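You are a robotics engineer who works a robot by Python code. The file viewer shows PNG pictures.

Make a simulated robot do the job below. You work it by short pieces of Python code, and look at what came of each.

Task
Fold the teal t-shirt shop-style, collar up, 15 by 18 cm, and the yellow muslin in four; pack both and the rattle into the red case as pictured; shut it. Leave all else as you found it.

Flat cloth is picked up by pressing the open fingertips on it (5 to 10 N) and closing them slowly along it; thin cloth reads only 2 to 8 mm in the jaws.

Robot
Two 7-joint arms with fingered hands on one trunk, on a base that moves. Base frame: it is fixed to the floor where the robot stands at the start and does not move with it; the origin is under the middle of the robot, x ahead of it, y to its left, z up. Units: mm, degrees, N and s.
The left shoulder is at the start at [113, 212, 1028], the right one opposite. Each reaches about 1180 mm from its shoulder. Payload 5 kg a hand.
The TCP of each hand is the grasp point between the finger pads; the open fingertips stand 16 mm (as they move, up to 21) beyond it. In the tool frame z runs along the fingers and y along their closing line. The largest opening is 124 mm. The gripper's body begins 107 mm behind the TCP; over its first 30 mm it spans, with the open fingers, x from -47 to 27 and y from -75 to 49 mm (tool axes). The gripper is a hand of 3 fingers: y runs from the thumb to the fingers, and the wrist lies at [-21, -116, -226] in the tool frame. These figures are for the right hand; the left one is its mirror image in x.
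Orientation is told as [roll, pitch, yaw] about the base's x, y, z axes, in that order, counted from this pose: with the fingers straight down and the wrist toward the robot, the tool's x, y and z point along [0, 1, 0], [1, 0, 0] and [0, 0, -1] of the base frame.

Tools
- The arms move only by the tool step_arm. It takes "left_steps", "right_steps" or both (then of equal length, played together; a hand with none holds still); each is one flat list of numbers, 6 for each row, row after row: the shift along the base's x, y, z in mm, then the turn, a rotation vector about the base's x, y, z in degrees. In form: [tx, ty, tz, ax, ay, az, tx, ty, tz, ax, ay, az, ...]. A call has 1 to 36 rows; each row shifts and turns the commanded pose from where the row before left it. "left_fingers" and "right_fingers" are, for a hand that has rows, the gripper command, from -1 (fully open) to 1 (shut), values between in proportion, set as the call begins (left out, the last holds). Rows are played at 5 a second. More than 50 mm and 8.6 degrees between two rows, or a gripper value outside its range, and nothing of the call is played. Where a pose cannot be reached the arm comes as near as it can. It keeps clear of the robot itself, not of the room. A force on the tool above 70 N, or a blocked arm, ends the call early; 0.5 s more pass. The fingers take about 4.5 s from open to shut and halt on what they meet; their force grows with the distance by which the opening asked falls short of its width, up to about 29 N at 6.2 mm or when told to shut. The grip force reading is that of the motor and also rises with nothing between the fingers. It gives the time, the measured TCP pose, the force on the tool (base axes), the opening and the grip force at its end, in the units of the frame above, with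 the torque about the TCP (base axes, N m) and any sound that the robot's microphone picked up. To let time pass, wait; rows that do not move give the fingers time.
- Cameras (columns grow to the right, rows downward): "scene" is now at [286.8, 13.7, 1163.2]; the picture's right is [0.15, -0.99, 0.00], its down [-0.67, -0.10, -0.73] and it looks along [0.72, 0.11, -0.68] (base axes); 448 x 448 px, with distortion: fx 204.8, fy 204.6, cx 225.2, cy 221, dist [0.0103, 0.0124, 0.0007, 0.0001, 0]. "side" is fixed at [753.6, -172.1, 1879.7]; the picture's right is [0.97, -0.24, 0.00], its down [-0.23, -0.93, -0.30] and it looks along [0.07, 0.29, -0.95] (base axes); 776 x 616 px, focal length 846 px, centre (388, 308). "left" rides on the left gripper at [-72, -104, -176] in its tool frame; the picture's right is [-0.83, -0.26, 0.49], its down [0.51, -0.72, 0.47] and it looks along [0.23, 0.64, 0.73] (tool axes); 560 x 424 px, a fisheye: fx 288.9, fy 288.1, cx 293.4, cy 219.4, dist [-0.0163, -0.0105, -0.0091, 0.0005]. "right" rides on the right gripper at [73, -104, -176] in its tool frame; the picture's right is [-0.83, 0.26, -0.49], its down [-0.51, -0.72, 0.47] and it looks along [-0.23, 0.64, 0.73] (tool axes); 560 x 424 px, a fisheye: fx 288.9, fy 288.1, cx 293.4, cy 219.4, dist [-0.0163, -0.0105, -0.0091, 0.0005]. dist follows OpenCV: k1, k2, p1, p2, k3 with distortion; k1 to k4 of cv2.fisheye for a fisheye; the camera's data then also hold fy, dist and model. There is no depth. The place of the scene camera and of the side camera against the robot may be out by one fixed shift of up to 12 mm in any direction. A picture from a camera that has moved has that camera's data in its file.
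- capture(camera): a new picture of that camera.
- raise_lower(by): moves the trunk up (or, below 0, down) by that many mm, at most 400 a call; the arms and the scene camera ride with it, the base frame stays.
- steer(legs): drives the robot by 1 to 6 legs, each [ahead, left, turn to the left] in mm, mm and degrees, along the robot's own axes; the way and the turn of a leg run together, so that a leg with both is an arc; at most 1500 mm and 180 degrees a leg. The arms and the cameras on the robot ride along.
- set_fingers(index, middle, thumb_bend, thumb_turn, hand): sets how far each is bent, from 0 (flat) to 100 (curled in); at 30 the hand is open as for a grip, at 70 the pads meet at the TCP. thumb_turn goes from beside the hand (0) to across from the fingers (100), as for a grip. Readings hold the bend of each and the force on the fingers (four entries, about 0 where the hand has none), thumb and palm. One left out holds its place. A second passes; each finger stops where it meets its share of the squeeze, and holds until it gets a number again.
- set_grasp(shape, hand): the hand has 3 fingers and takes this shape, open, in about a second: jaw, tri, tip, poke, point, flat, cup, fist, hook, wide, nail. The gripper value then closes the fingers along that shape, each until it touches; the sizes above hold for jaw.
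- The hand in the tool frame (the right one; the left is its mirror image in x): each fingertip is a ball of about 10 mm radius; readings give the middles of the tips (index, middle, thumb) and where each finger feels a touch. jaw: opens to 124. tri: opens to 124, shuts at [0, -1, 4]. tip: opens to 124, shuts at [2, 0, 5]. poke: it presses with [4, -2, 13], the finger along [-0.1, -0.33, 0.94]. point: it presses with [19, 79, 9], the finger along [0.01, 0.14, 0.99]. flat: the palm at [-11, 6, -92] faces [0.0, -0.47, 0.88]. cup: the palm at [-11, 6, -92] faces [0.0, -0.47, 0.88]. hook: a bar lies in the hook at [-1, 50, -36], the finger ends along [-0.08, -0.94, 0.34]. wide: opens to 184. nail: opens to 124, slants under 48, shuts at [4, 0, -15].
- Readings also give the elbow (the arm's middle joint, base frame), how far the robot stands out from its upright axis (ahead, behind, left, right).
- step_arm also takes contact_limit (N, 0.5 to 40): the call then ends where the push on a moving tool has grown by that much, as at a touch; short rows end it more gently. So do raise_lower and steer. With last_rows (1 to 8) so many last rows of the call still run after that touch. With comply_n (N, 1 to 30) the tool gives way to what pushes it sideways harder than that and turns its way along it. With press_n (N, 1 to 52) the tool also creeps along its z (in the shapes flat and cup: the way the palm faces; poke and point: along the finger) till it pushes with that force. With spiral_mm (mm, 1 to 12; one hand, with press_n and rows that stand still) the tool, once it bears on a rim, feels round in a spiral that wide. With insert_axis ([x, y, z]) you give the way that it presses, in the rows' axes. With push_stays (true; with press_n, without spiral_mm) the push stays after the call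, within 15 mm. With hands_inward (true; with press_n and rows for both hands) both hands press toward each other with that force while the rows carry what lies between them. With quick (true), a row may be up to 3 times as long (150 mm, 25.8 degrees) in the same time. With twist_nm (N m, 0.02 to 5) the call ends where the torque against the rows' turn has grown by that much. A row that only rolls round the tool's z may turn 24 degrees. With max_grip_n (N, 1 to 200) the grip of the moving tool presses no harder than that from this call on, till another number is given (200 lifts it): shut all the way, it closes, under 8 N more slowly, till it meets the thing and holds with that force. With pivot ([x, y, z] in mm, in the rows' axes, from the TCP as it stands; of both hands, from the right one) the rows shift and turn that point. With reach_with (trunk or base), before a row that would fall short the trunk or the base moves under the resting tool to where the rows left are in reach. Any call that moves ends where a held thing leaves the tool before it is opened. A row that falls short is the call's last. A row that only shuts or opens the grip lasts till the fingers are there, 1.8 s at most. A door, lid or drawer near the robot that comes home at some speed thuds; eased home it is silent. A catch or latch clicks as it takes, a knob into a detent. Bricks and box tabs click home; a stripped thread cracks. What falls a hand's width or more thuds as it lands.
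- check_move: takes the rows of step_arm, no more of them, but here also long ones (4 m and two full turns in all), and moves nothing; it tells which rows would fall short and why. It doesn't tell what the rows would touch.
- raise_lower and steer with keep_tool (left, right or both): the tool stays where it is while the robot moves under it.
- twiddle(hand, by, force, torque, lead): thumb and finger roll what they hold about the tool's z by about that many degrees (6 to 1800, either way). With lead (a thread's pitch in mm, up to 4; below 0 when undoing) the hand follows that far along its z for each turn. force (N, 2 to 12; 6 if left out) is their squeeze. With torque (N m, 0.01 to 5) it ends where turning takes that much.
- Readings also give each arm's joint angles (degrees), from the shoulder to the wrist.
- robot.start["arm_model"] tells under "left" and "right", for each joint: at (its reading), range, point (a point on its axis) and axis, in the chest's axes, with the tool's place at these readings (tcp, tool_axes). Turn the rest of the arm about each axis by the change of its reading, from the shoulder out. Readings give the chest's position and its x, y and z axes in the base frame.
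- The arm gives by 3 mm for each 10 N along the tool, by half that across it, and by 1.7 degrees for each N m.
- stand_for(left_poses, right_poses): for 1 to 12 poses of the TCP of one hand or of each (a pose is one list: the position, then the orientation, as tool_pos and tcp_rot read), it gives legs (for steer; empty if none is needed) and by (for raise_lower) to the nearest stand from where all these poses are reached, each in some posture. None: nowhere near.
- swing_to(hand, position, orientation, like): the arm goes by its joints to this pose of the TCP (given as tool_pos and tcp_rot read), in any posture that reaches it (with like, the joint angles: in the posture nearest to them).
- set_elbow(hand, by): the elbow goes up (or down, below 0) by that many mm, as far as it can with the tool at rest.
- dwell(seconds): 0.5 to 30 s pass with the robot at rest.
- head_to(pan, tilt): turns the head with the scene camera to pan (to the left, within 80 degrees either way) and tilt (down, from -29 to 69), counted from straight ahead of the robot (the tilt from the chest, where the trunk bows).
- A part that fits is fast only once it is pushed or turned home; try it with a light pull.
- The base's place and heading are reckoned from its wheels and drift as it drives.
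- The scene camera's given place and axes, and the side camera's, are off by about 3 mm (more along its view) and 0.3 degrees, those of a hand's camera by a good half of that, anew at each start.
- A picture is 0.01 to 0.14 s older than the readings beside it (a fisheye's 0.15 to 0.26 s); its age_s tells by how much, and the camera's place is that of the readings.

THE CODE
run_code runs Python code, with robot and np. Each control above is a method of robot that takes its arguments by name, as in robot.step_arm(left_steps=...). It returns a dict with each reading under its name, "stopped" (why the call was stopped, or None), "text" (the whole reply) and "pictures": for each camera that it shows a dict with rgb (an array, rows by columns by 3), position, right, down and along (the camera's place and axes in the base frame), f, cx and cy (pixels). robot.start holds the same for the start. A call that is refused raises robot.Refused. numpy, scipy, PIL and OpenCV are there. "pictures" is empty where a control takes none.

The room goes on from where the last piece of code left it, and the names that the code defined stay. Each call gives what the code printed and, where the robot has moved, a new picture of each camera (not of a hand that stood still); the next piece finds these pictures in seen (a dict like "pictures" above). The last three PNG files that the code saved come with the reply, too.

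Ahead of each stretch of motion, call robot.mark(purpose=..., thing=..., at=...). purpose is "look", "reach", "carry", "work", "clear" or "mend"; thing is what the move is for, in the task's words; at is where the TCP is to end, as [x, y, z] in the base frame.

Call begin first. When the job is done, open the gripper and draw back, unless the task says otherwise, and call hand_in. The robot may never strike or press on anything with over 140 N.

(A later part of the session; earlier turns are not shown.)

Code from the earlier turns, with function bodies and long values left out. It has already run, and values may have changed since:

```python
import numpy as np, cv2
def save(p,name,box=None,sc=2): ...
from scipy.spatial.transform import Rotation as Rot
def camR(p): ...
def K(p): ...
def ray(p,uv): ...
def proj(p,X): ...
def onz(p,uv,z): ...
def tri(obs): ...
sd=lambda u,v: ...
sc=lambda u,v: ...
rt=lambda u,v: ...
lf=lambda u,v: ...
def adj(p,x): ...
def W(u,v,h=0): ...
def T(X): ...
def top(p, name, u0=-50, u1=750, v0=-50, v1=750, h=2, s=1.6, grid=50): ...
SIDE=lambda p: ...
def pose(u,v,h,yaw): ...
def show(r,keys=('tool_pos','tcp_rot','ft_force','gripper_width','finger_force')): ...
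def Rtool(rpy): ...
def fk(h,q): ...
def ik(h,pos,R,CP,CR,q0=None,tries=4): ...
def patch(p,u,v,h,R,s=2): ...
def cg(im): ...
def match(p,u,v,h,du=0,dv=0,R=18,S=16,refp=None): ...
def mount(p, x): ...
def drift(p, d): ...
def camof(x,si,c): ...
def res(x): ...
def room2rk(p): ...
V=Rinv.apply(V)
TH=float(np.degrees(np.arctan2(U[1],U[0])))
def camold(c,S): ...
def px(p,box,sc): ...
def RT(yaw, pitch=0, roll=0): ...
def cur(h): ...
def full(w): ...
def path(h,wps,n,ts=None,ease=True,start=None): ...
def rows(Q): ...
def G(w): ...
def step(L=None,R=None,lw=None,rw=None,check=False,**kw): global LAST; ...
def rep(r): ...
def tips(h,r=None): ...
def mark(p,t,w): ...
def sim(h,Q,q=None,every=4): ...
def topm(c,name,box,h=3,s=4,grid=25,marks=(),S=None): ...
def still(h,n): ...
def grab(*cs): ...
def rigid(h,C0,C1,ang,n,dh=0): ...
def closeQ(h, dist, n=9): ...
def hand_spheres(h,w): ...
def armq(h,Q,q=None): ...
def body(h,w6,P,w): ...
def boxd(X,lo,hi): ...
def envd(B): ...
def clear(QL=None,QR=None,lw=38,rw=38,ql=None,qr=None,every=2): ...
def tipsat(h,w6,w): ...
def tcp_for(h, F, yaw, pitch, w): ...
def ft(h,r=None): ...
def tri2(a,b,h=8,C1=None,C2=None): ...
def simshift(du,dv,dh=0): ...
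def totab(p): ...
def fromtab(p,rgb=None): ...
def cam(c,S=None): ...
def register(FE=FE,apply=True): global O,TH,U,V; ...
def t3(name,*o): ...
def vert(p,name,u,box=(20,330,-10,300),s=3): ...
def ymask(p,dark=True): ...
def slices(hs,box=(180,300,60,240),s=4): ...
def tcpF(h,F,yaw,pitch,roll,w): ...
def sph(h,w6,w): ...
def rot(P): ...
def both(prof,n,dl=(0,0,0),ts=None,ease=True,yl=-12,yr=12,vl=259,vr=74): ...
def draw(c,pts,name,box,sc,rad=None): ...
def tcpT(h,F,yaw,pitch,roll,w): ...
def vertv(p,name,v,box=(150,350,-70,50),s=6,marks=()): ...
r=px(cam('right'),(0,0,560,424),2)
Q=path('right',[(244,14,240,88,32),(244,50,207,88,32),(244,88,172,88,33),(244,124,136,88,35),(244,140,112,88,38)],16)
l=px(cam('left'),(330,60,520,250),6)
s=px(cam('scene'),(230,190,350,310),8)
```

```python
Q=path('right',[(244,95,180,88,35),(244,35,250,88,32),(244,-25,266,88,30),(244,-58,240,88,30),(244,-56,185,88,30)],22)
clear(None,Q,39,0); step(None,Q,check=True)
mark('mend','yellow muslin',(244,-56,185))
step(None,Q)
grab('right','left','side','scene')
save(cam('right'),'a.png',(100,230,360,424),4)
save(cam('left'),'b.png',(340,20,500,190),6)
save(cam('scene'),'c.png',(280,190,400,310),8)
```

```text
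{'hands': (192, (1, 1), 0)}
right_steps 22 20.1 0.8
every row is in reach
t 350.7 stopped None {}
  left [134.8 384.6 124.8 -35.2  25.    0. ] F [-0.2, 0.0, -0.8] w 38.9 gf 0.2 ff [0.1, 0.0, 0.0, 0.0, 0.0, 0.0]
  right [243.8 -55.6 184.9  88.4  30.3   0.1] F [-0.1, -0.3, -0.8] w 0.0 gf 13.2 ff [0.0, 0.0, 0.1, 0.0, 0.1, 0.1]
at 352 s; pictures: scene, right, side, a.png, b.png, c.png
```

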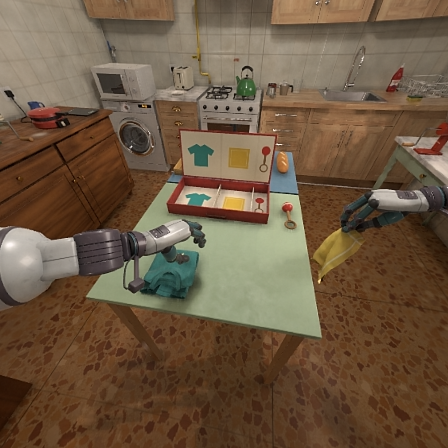

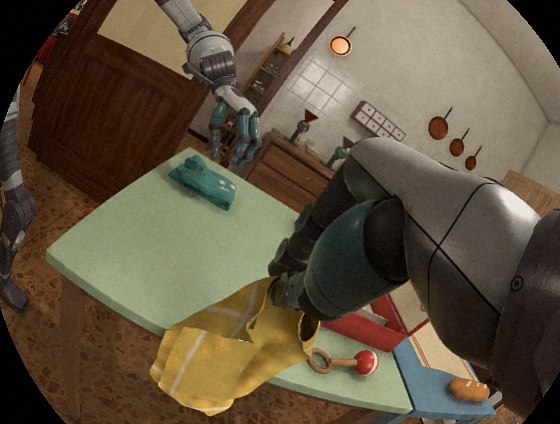

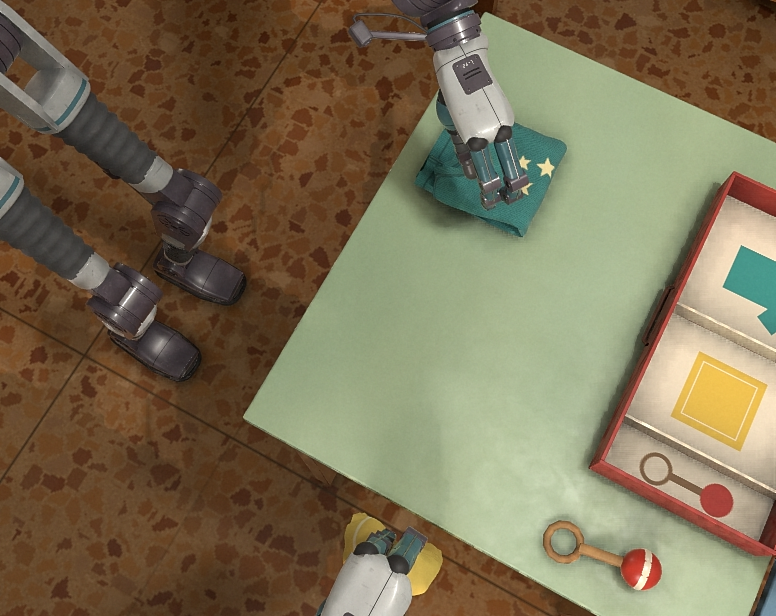

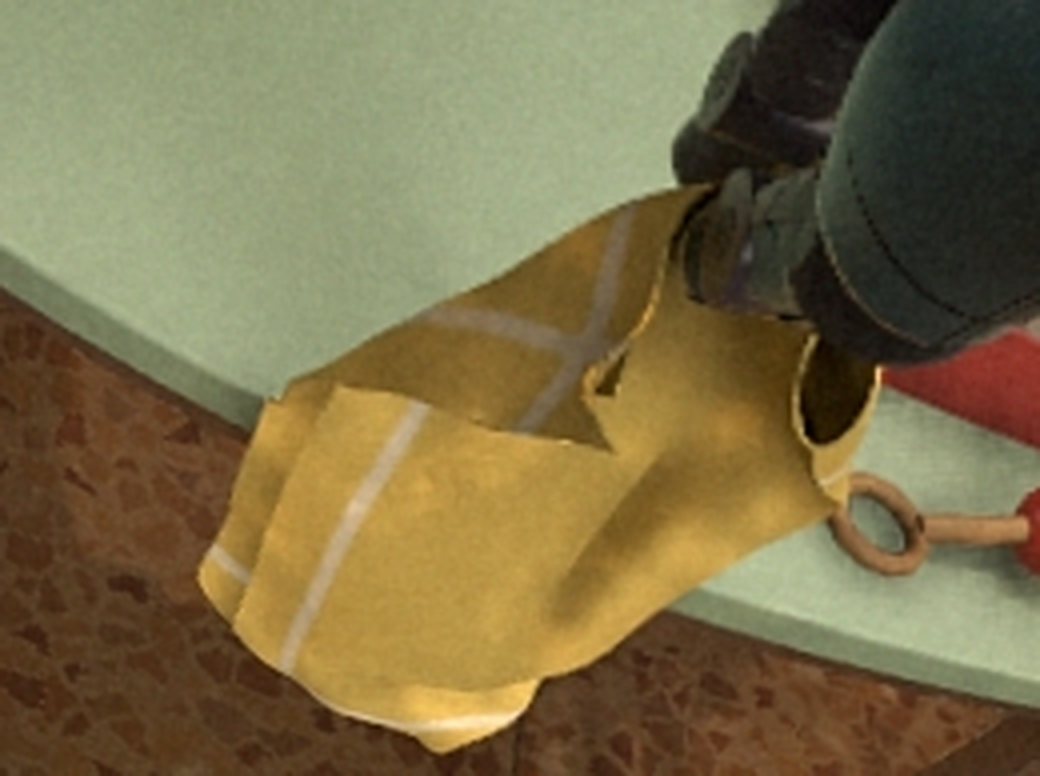

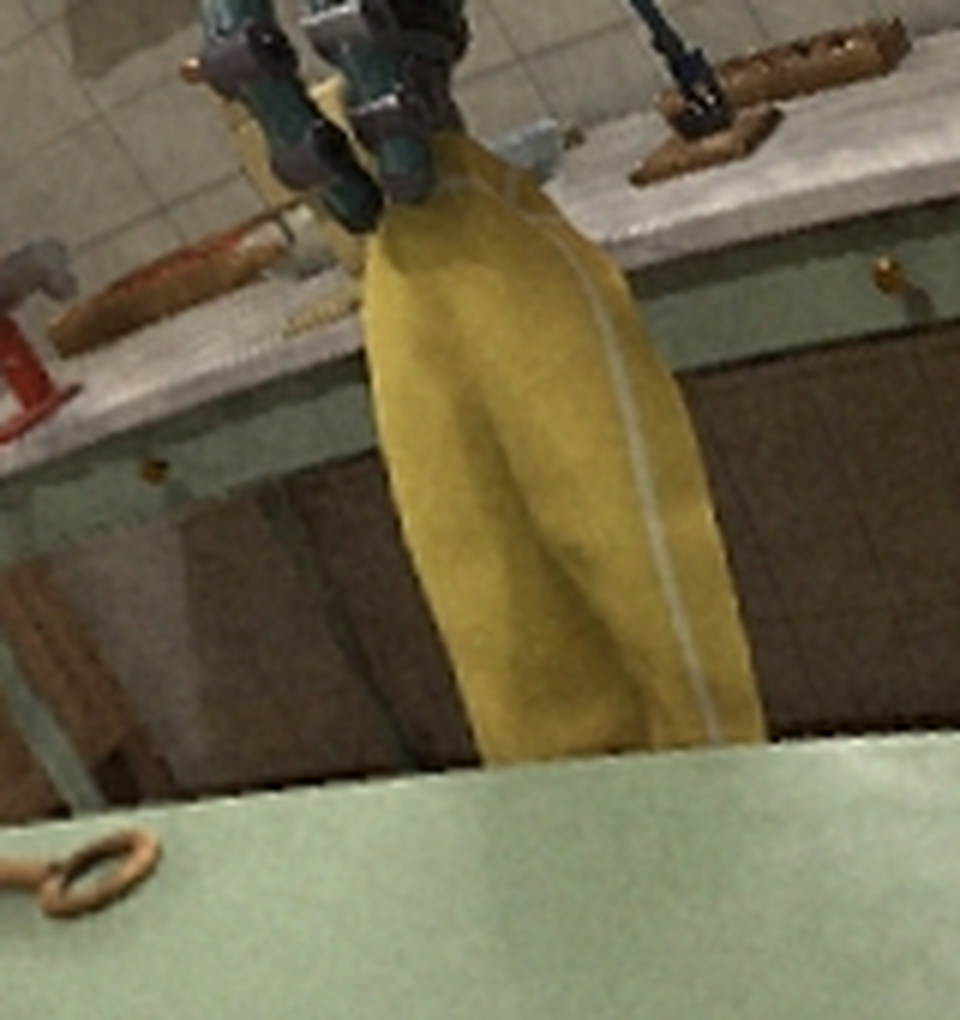

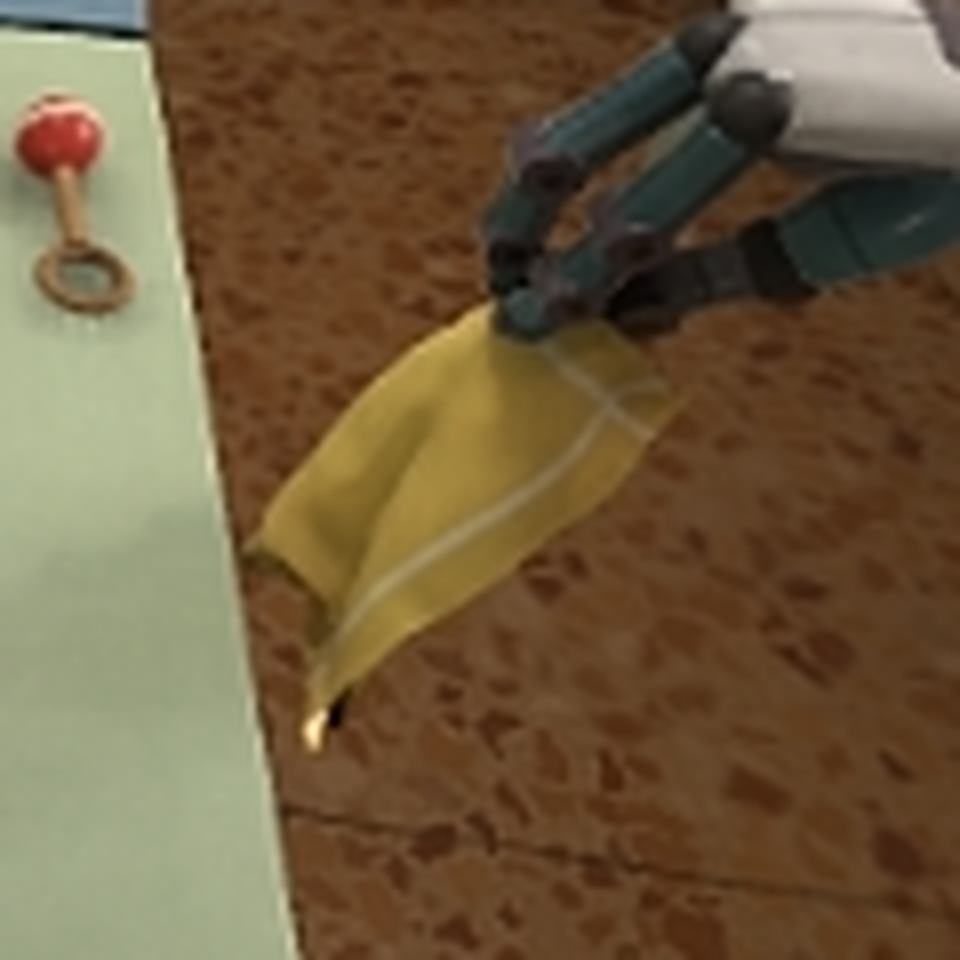

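```python
Q=path('right',[(244,-25,152,88,32),(244,40,128,88,35),(244,115,113,88,38),(244,180,104,88,40)],18)
clear(None,Q,39,0)
mark('work','yellow muslin',(244,180,104))
step(None,Q)
grab('right','left','side','scene')
topm('scene','a.png',(150,370,-40,220),h=3,s=4,grid=20)
save(cam('left'),'b.png',(330,60,520,250),6)
topm('side','c.png',(150,370,-40,220),h=3,s=4,grid=20)
```

```text
{'hands': (157, (1, 1), 18)}
t 355.8 stopped None {}
  left [134.9 384.8 124.7 -35.2  25.    0. ] F [0.1, 0.0, -0.6] w 38.9 gf 0.1 ff [0.0, 0.1, 0.0, 0.1, 0.0, 0.0]
  right [244.2 179.8 103.9  87.9  40.1  -0.1] F [0.0, -0.4, -0.7] w 0.0 gf 13.1 ff [0.0, 0.1, 0.0, 0.1, 0.0, 0.1]
at 356 s; pictures: scene, right, side, a.png, b.png, c.png
```

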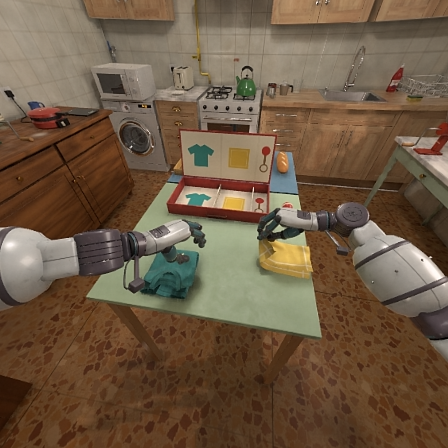

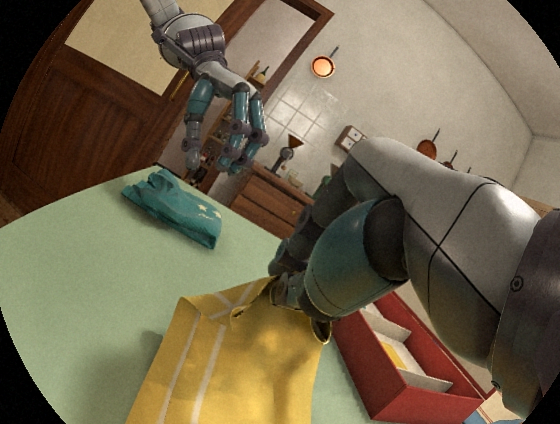

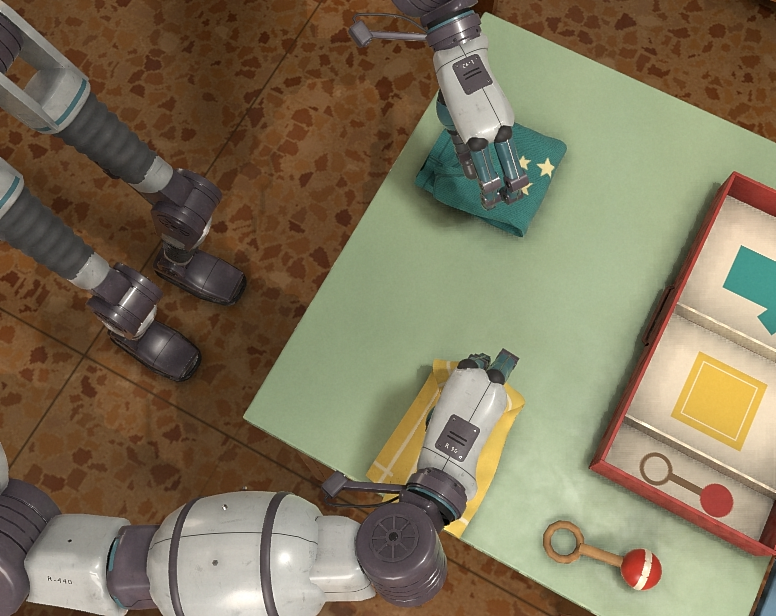

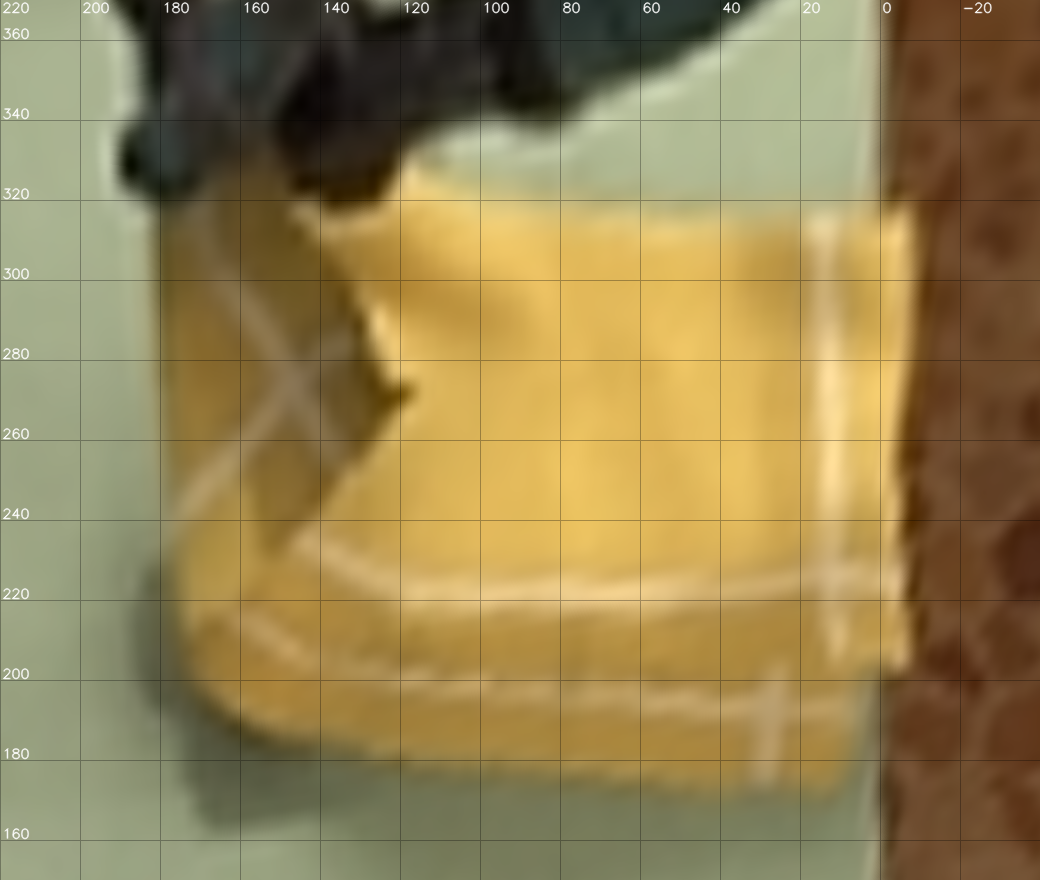

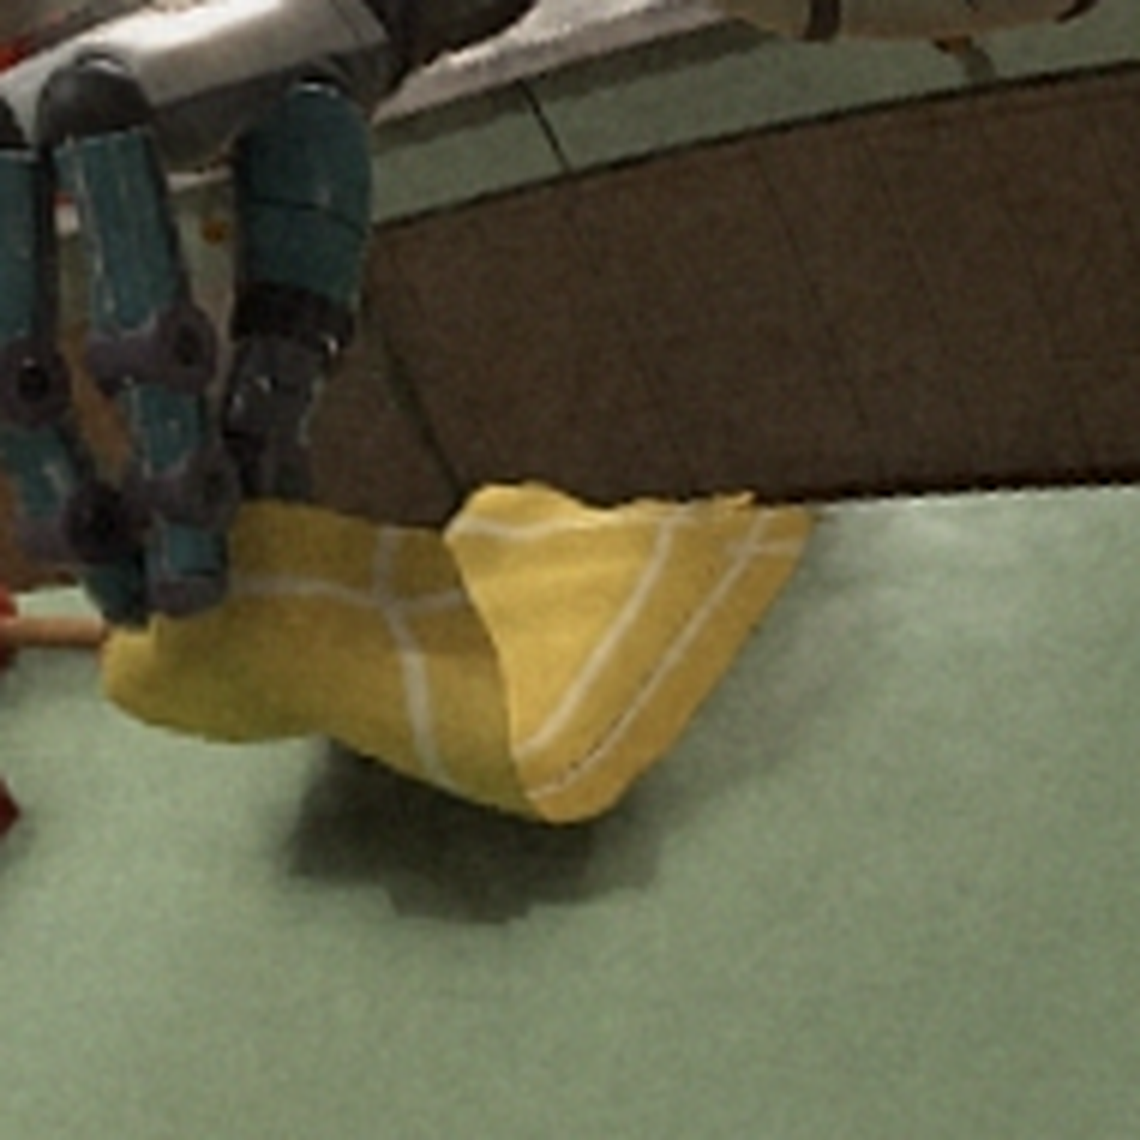

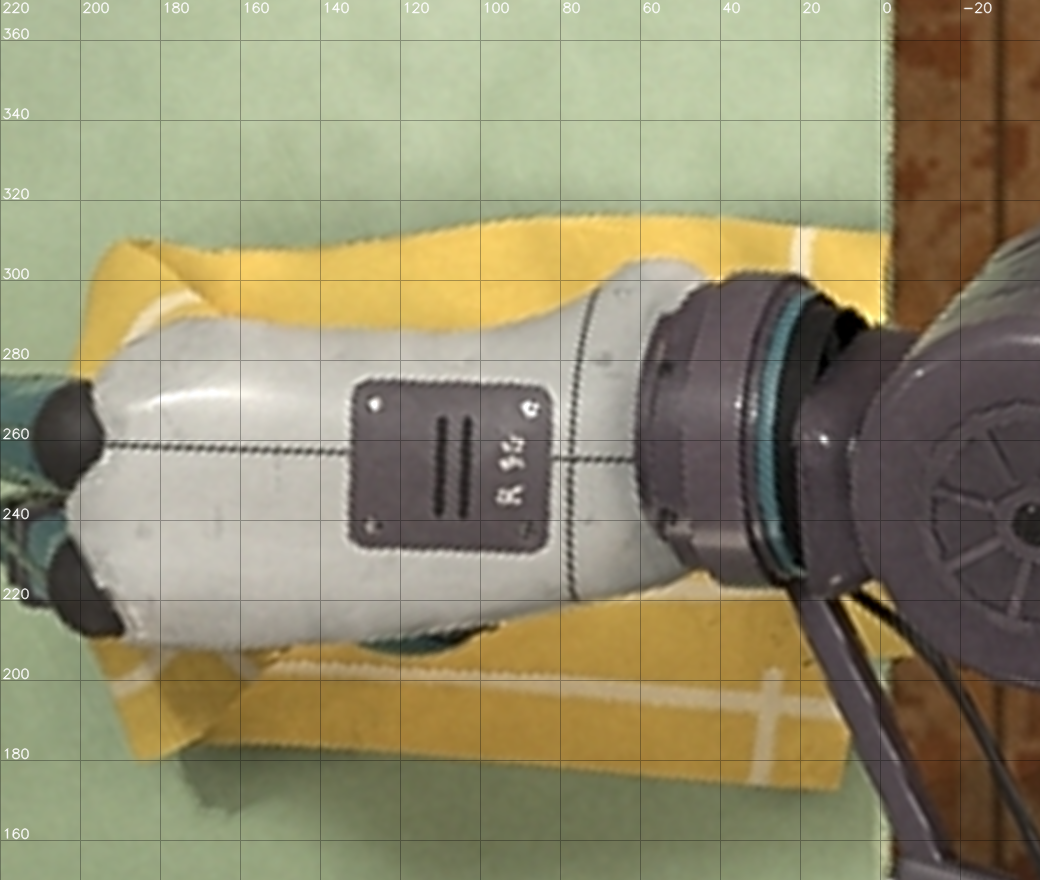

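```python
print(sph('right',full((247,21,30,88,58)),0).round()[10:14])
Q=path('right',[(245,140,110,88,44),(246,92,100,88,52),(247,48,76,88,58),(247,20,48,88,62)],16)
clear(None,Q,39,0)
mark('work','yellow muslin',(247,20,48))
step(None,Q)
grab('right','left','side','scene')
save(cam('scene'),'a.png',(250,210,350,300),10)
save(cam('right'),'b.png',(140,220,380,424),5)
topm('side','c.png',(150,370,-40,180),h=8,s=4,grid=20)
```

```text
[[247.  18.  20.  10.]
 [246.  -9.  19.  13.]
 [245. -47.  25.  18.]
 [243. -87.  36.  24.]]
{'hands': (157, (1, 1), 0)}
t 359.7 stopped None {}
  left [134.7 384.6 124.9 -35.2  25.    0. ] F [0.2, -0.6, -0.3] w 38.9 gf 0.1 ff [0.0, 0.0, 0.0, 0.0, 0.0, 0.0]
  right [246.8  20.3  48.6  88.2  61.8  -0.1] F [0.2, -0.1, -0.8] w 0.0 gf 13.1 ff [0.0, 0.1, 0.0, 0.0, 0.1, 0.0]
at 360 s; pictures: scene, right, side, a.png, b.png, c.png
```

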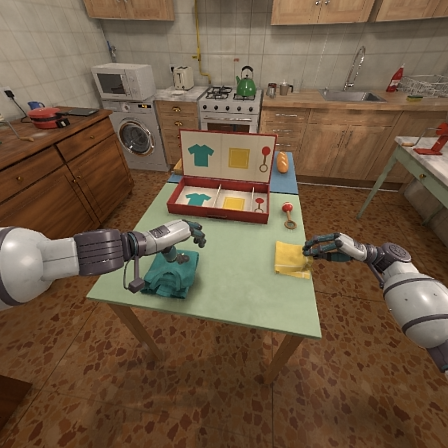

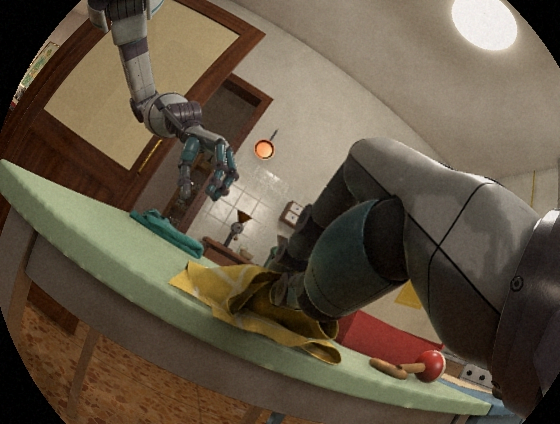

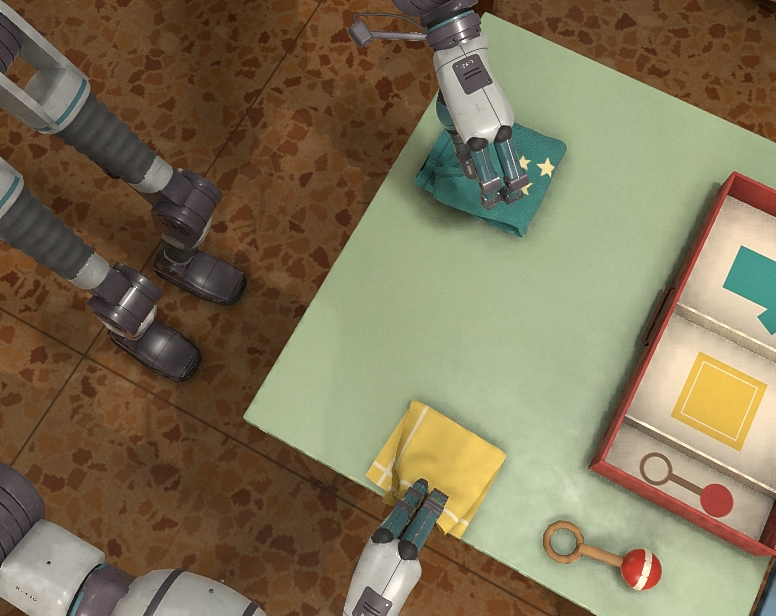

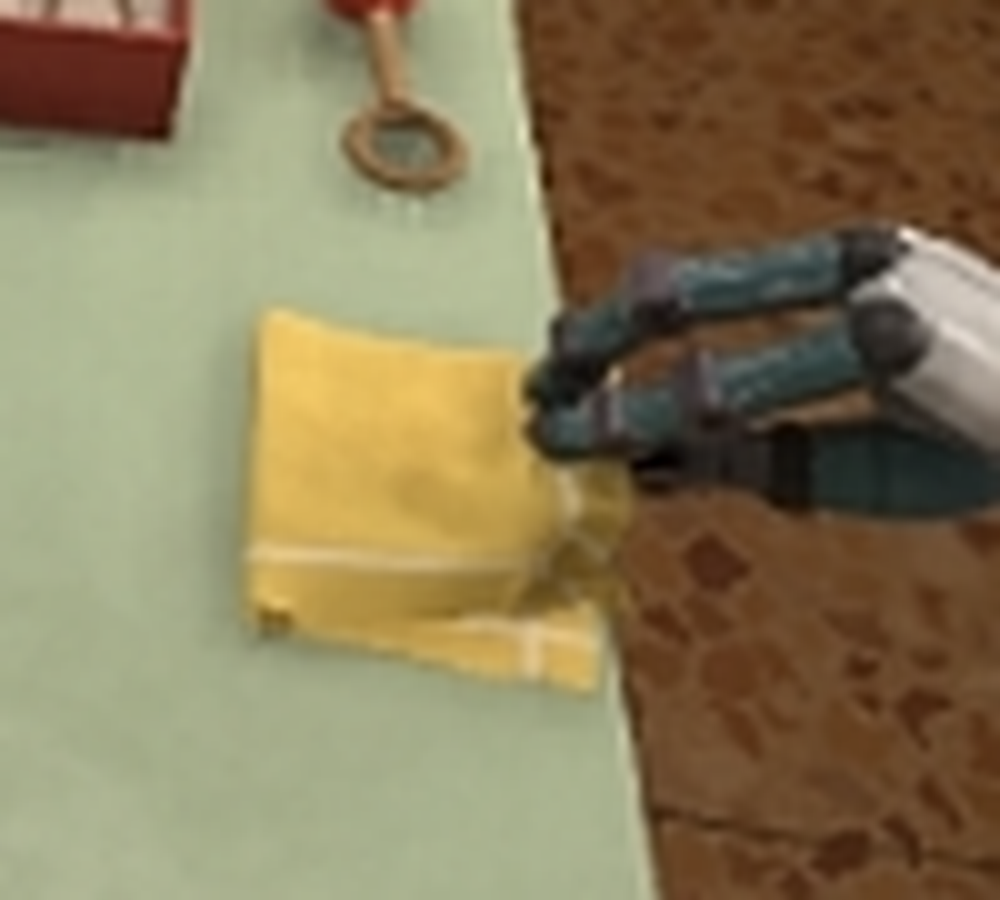

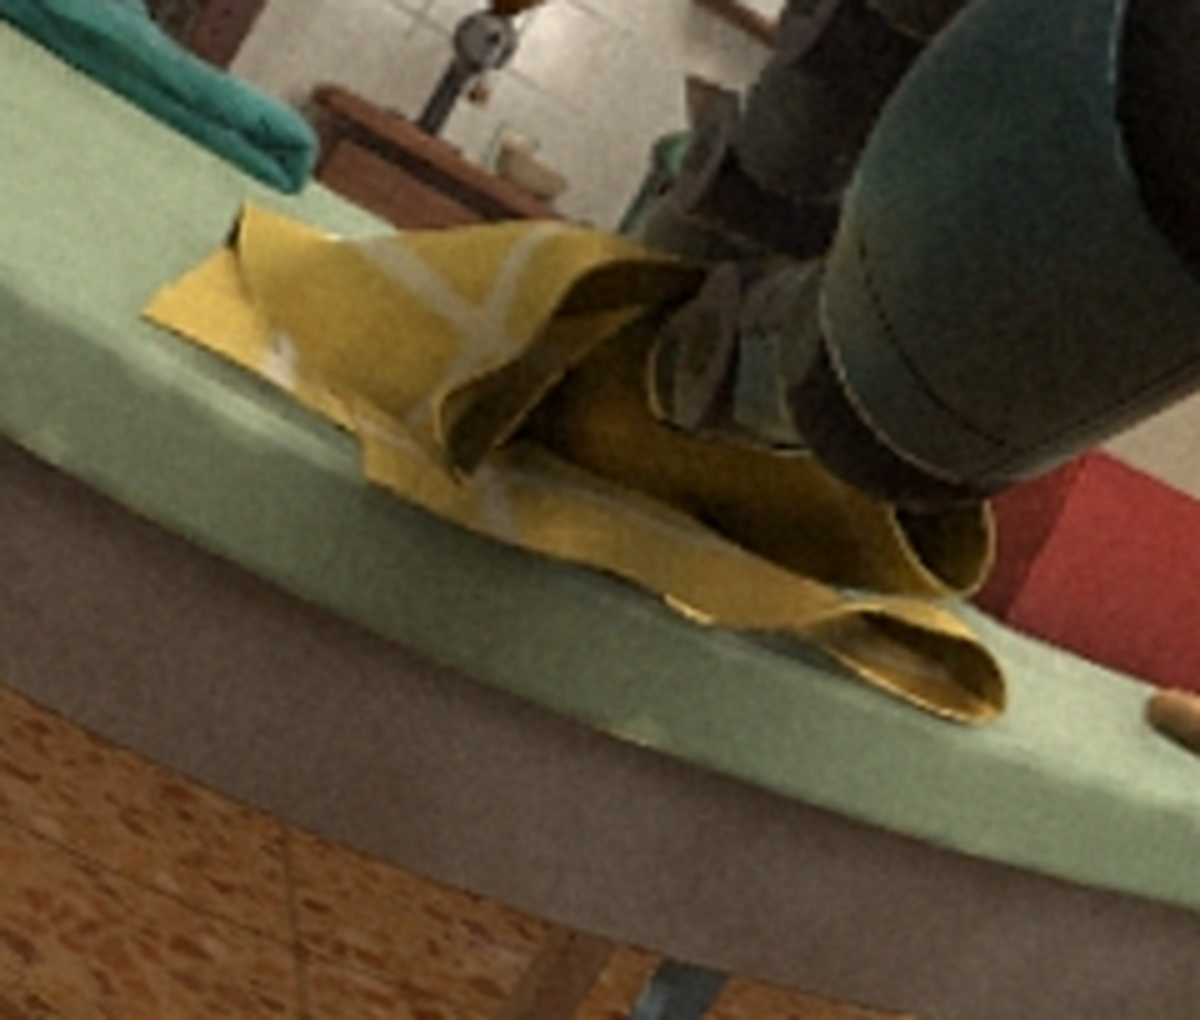

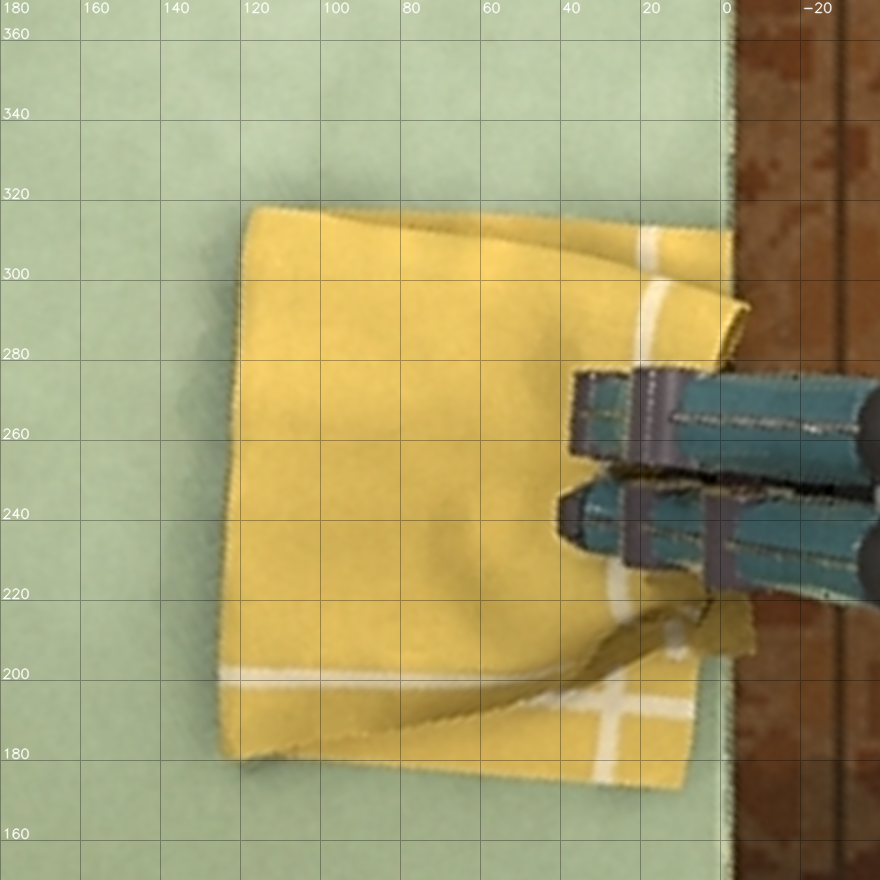

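```python
for r_ in (-20,0,20):
    p=np.array([262,20,34,88,62,r_],float); print(r_,tipsat('right',p,0).round().tolist(), sph('right',p,0).round()[[10,11,12,13,17]].tolist())
r=px(cam('right'),(140,220,380,424),5); s=px(cam('scene'),(250,210,350,300),10)
t3('wing cross',r(487,325),s(592,548))
vertv(cam('right'),'a.png',5,box=(150,350,-30,80))
```

```text
-20 [[255.0, 31.0, 40.0], [279.0, 23.0, 44.0], [263.0, 18.0, 24.0]] [[263.0, 18.0, 24.0, 10.0], [254.0, -8.0, 21.0, 13.0], [241.0, -44.0, 23.0, 18.0], [226.0, -82.0, 30.0, 24.0], [127.0, -148.0, 8.0, 27.0]]
0 [[253.0, 29.0, 41.0], [278.0, 28.0, 41.0], [262.0, 18.0, 24.0]] [[262.0, 18.0, 24.0, 10.0], [261.0, -9.0, 21.0, 13.0], [260.0, -47.0, 25.0, 18.0], [258.0, -88.0, 33.0, 24.0], [182.0, -182.0, 25.0, 27.0]]
20 [[252.0, 26.0, 43.0], [276.0, 32.0, 38.0], [261.0, 18.0, 24.0]] [[261.0, 18.0, 24.0, 10.0], [268.0, -9.0, 21.0, 13.0], [279.0, -45.0, 23.0, 18.0], [291.0, -84.0, 30.0, 24.0], [246.0, -196.0, 32.0, 27.0]]
wing cross [212.  11.  27.] [array([ 1.2, -0.2]), array([-0.1,  0.2])]
at 360 s; pictures: a.png
```

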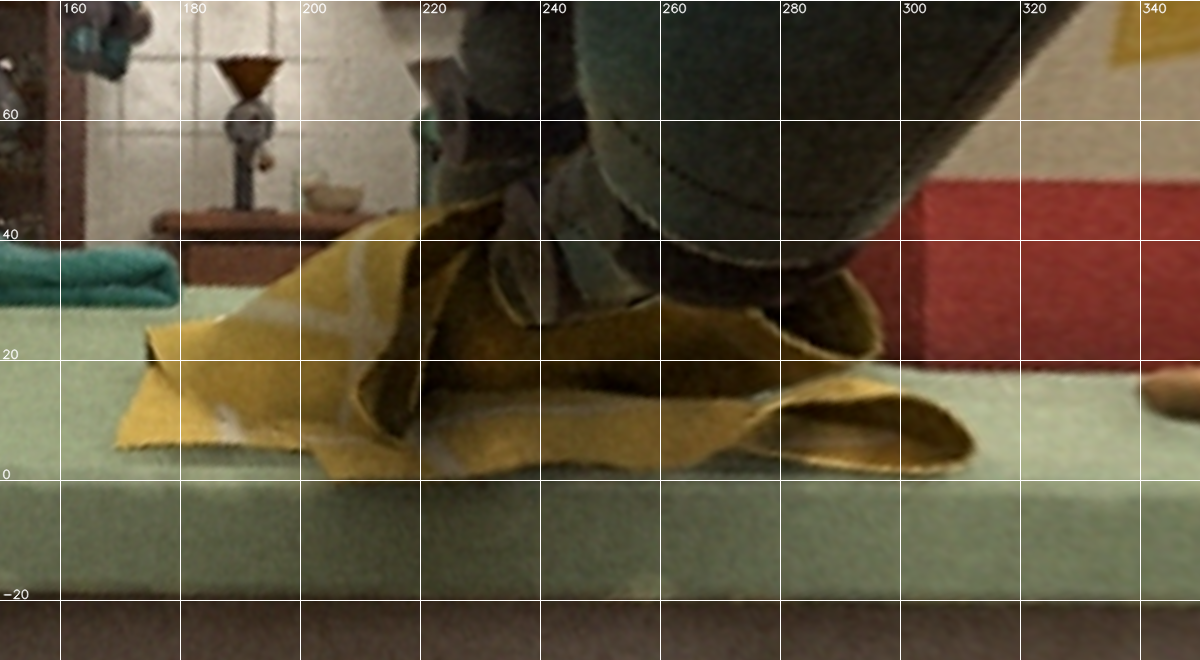

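```python
def sw(a,h,p=62):
    C=np.array([248,122]); d=np.array([-1,-102]); r_=np.radians(a); R=np.array([[np.cos(r_),-np.sin(r_)],[np.sin(r_),np.cos(r_)]]); q=C+R@d
    return (q[0],q[1],h,88+a,p)
Q=path('right',[sw(-6,58),sw(-18,56),sw(-18,45),sw(-9,37,61),sw(0,33,60),sw(0,29.5,58)],18,ts=[.15,.38,.52,.7,.88,1],ease=False)
clear(None,Q,39,0)
mark('work','yellow muslin',(247,20,29.5))
step(None,Q)
grab('right','left','side','scene')
vertv(cam('right'),'a.png',5,box=(150,350,-30,80))
topm('side','c.png',(150,370,-40,180),h=8,s=4,grid=20)
```

```text
{'hands': (314, (1, 1), 6)}
t 363.8 stopped None {}
  left [134.8 384.7 124.8 -35.2  25.    0. ] F [0.1, -0.5, -0.7] w 38.9 gf 0.1 ff [0.0, 0.0, 0.0, 0.0, 0.0, 0.1]
  right [247.4  20.7  29.5  88.2  58.1  -0.3] F [0.3, -0.1, -0.6] w 0.0 gf 13.0 ff [0.0, 0.0, 0.0, 0.0, 0.1, 0.1]
at 364 s; pictures: scene, right, side, a.png, c.png
```

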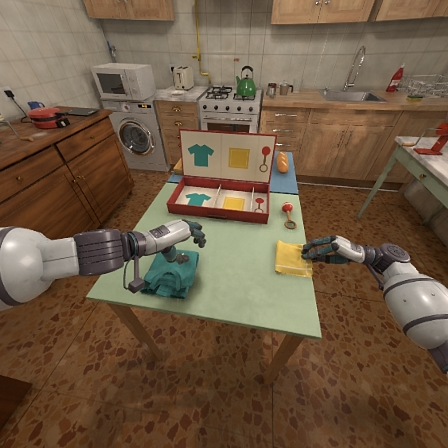

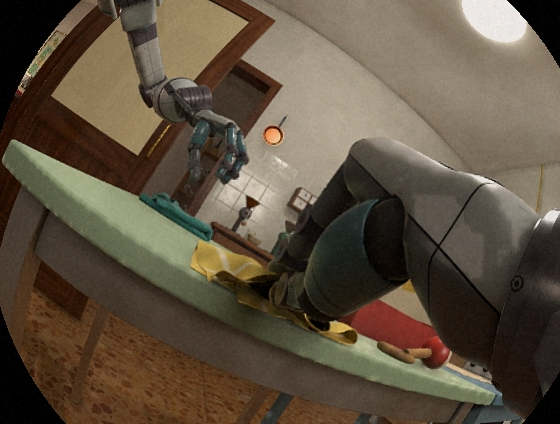

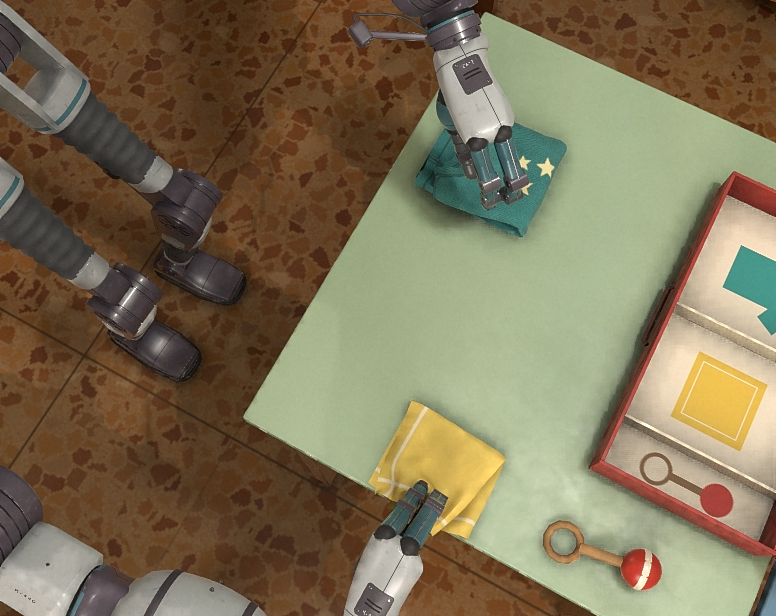

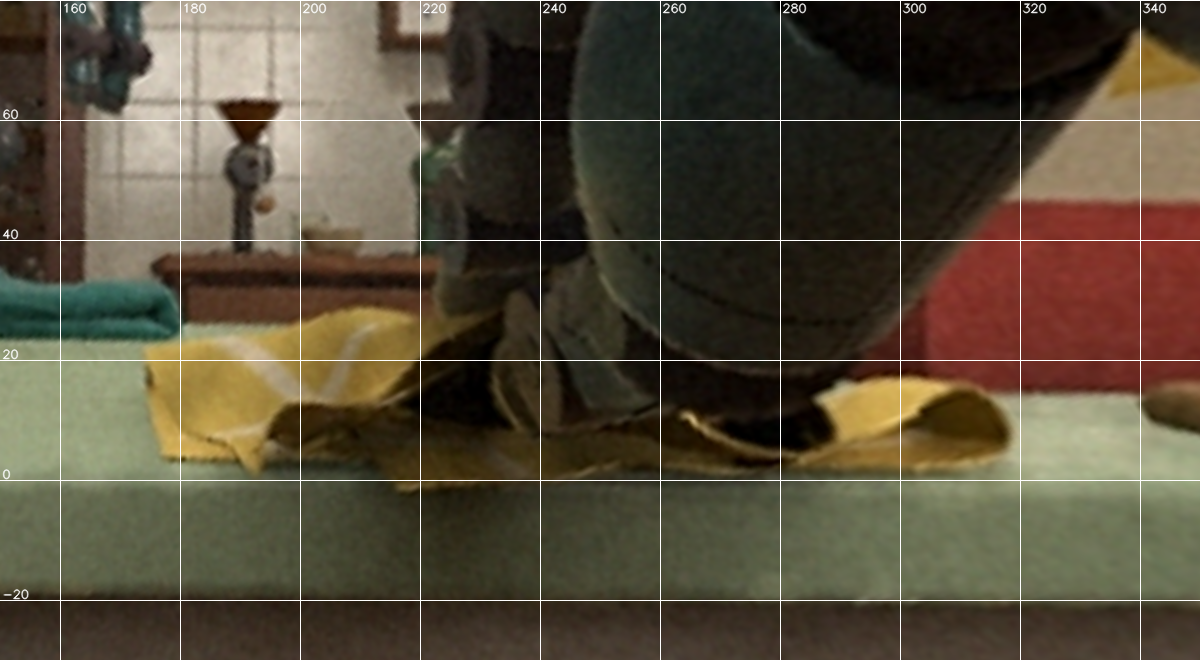

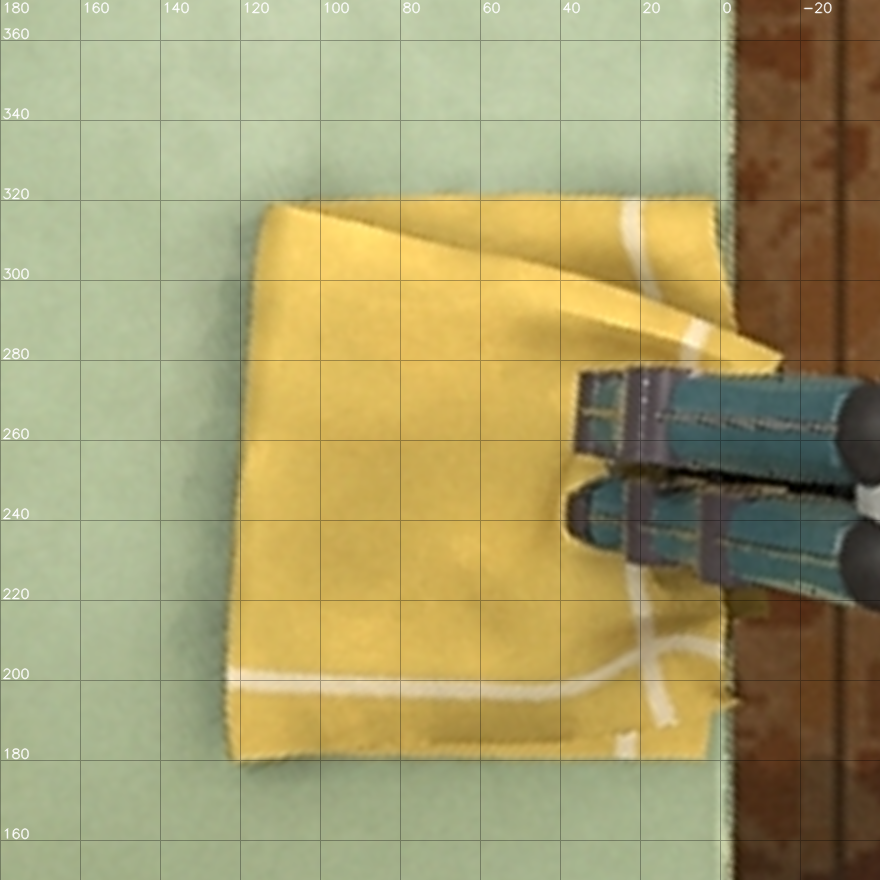

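```python
def rotv(p6,axis,ang):
    R=Rot.from_rotvec(np.radians(ang)*np.array(axis))*RT(*p6[3:6]); z,y,x=R.as_euler('ZYX',degrees=True); return (z-TH+180)%360-180,-y,x
c=cur('right')
def P(u,v,h,a): return (u,v,h)+rotv(np.array([0,0,0,88,58,0.]),V,a)
print(P(249,21,42,-24), tipsat('right',np.array(P(249,21,42,-24)),0).round())
Q=path('right',[P(247,21,36,-12),P(247,21,43,-24)],6)
clear(None,Q,39,0)
mark('mend','yellow muslin',(247,21,43))
step(None,Q)
grab('right','side')
vertv(cam('right'),'a.png',5,box=(150,350,-30,80))
topm('side','c.png',(150,370,-40,180),h=8,s=4,grid=20)
```

```text
(249, 21, 42, np.float64(121.77447765179005), np.float64(51.46729016427326), np.float64(-40.73115941336538)) [[238.  30.  44.]
 [261.  29.  54.]
 [253.  18.  33.]]
{'hands': (325, (1, 1), 6)}
t 365.5 stopped None {}
  left [134.8 384.6 124.7 -35.2  25.    0. ] F [-0.2, -0.4, -0.8] w 38.9 gf 0.1 ff [0.0, 0.0, 0.0, 0.0, 0.1, 0.1]
  right [246.4  20.6  42.8 121.6  51.8 -40.4] F [-0.1, -0.1, -0.8] w 0.0 gf 13.6 ff [0.0, 0.0, 0.0, 0.0, 0.1, 0.1]
at 365 s; pictures: scene, right, side, a.png, c.png
```

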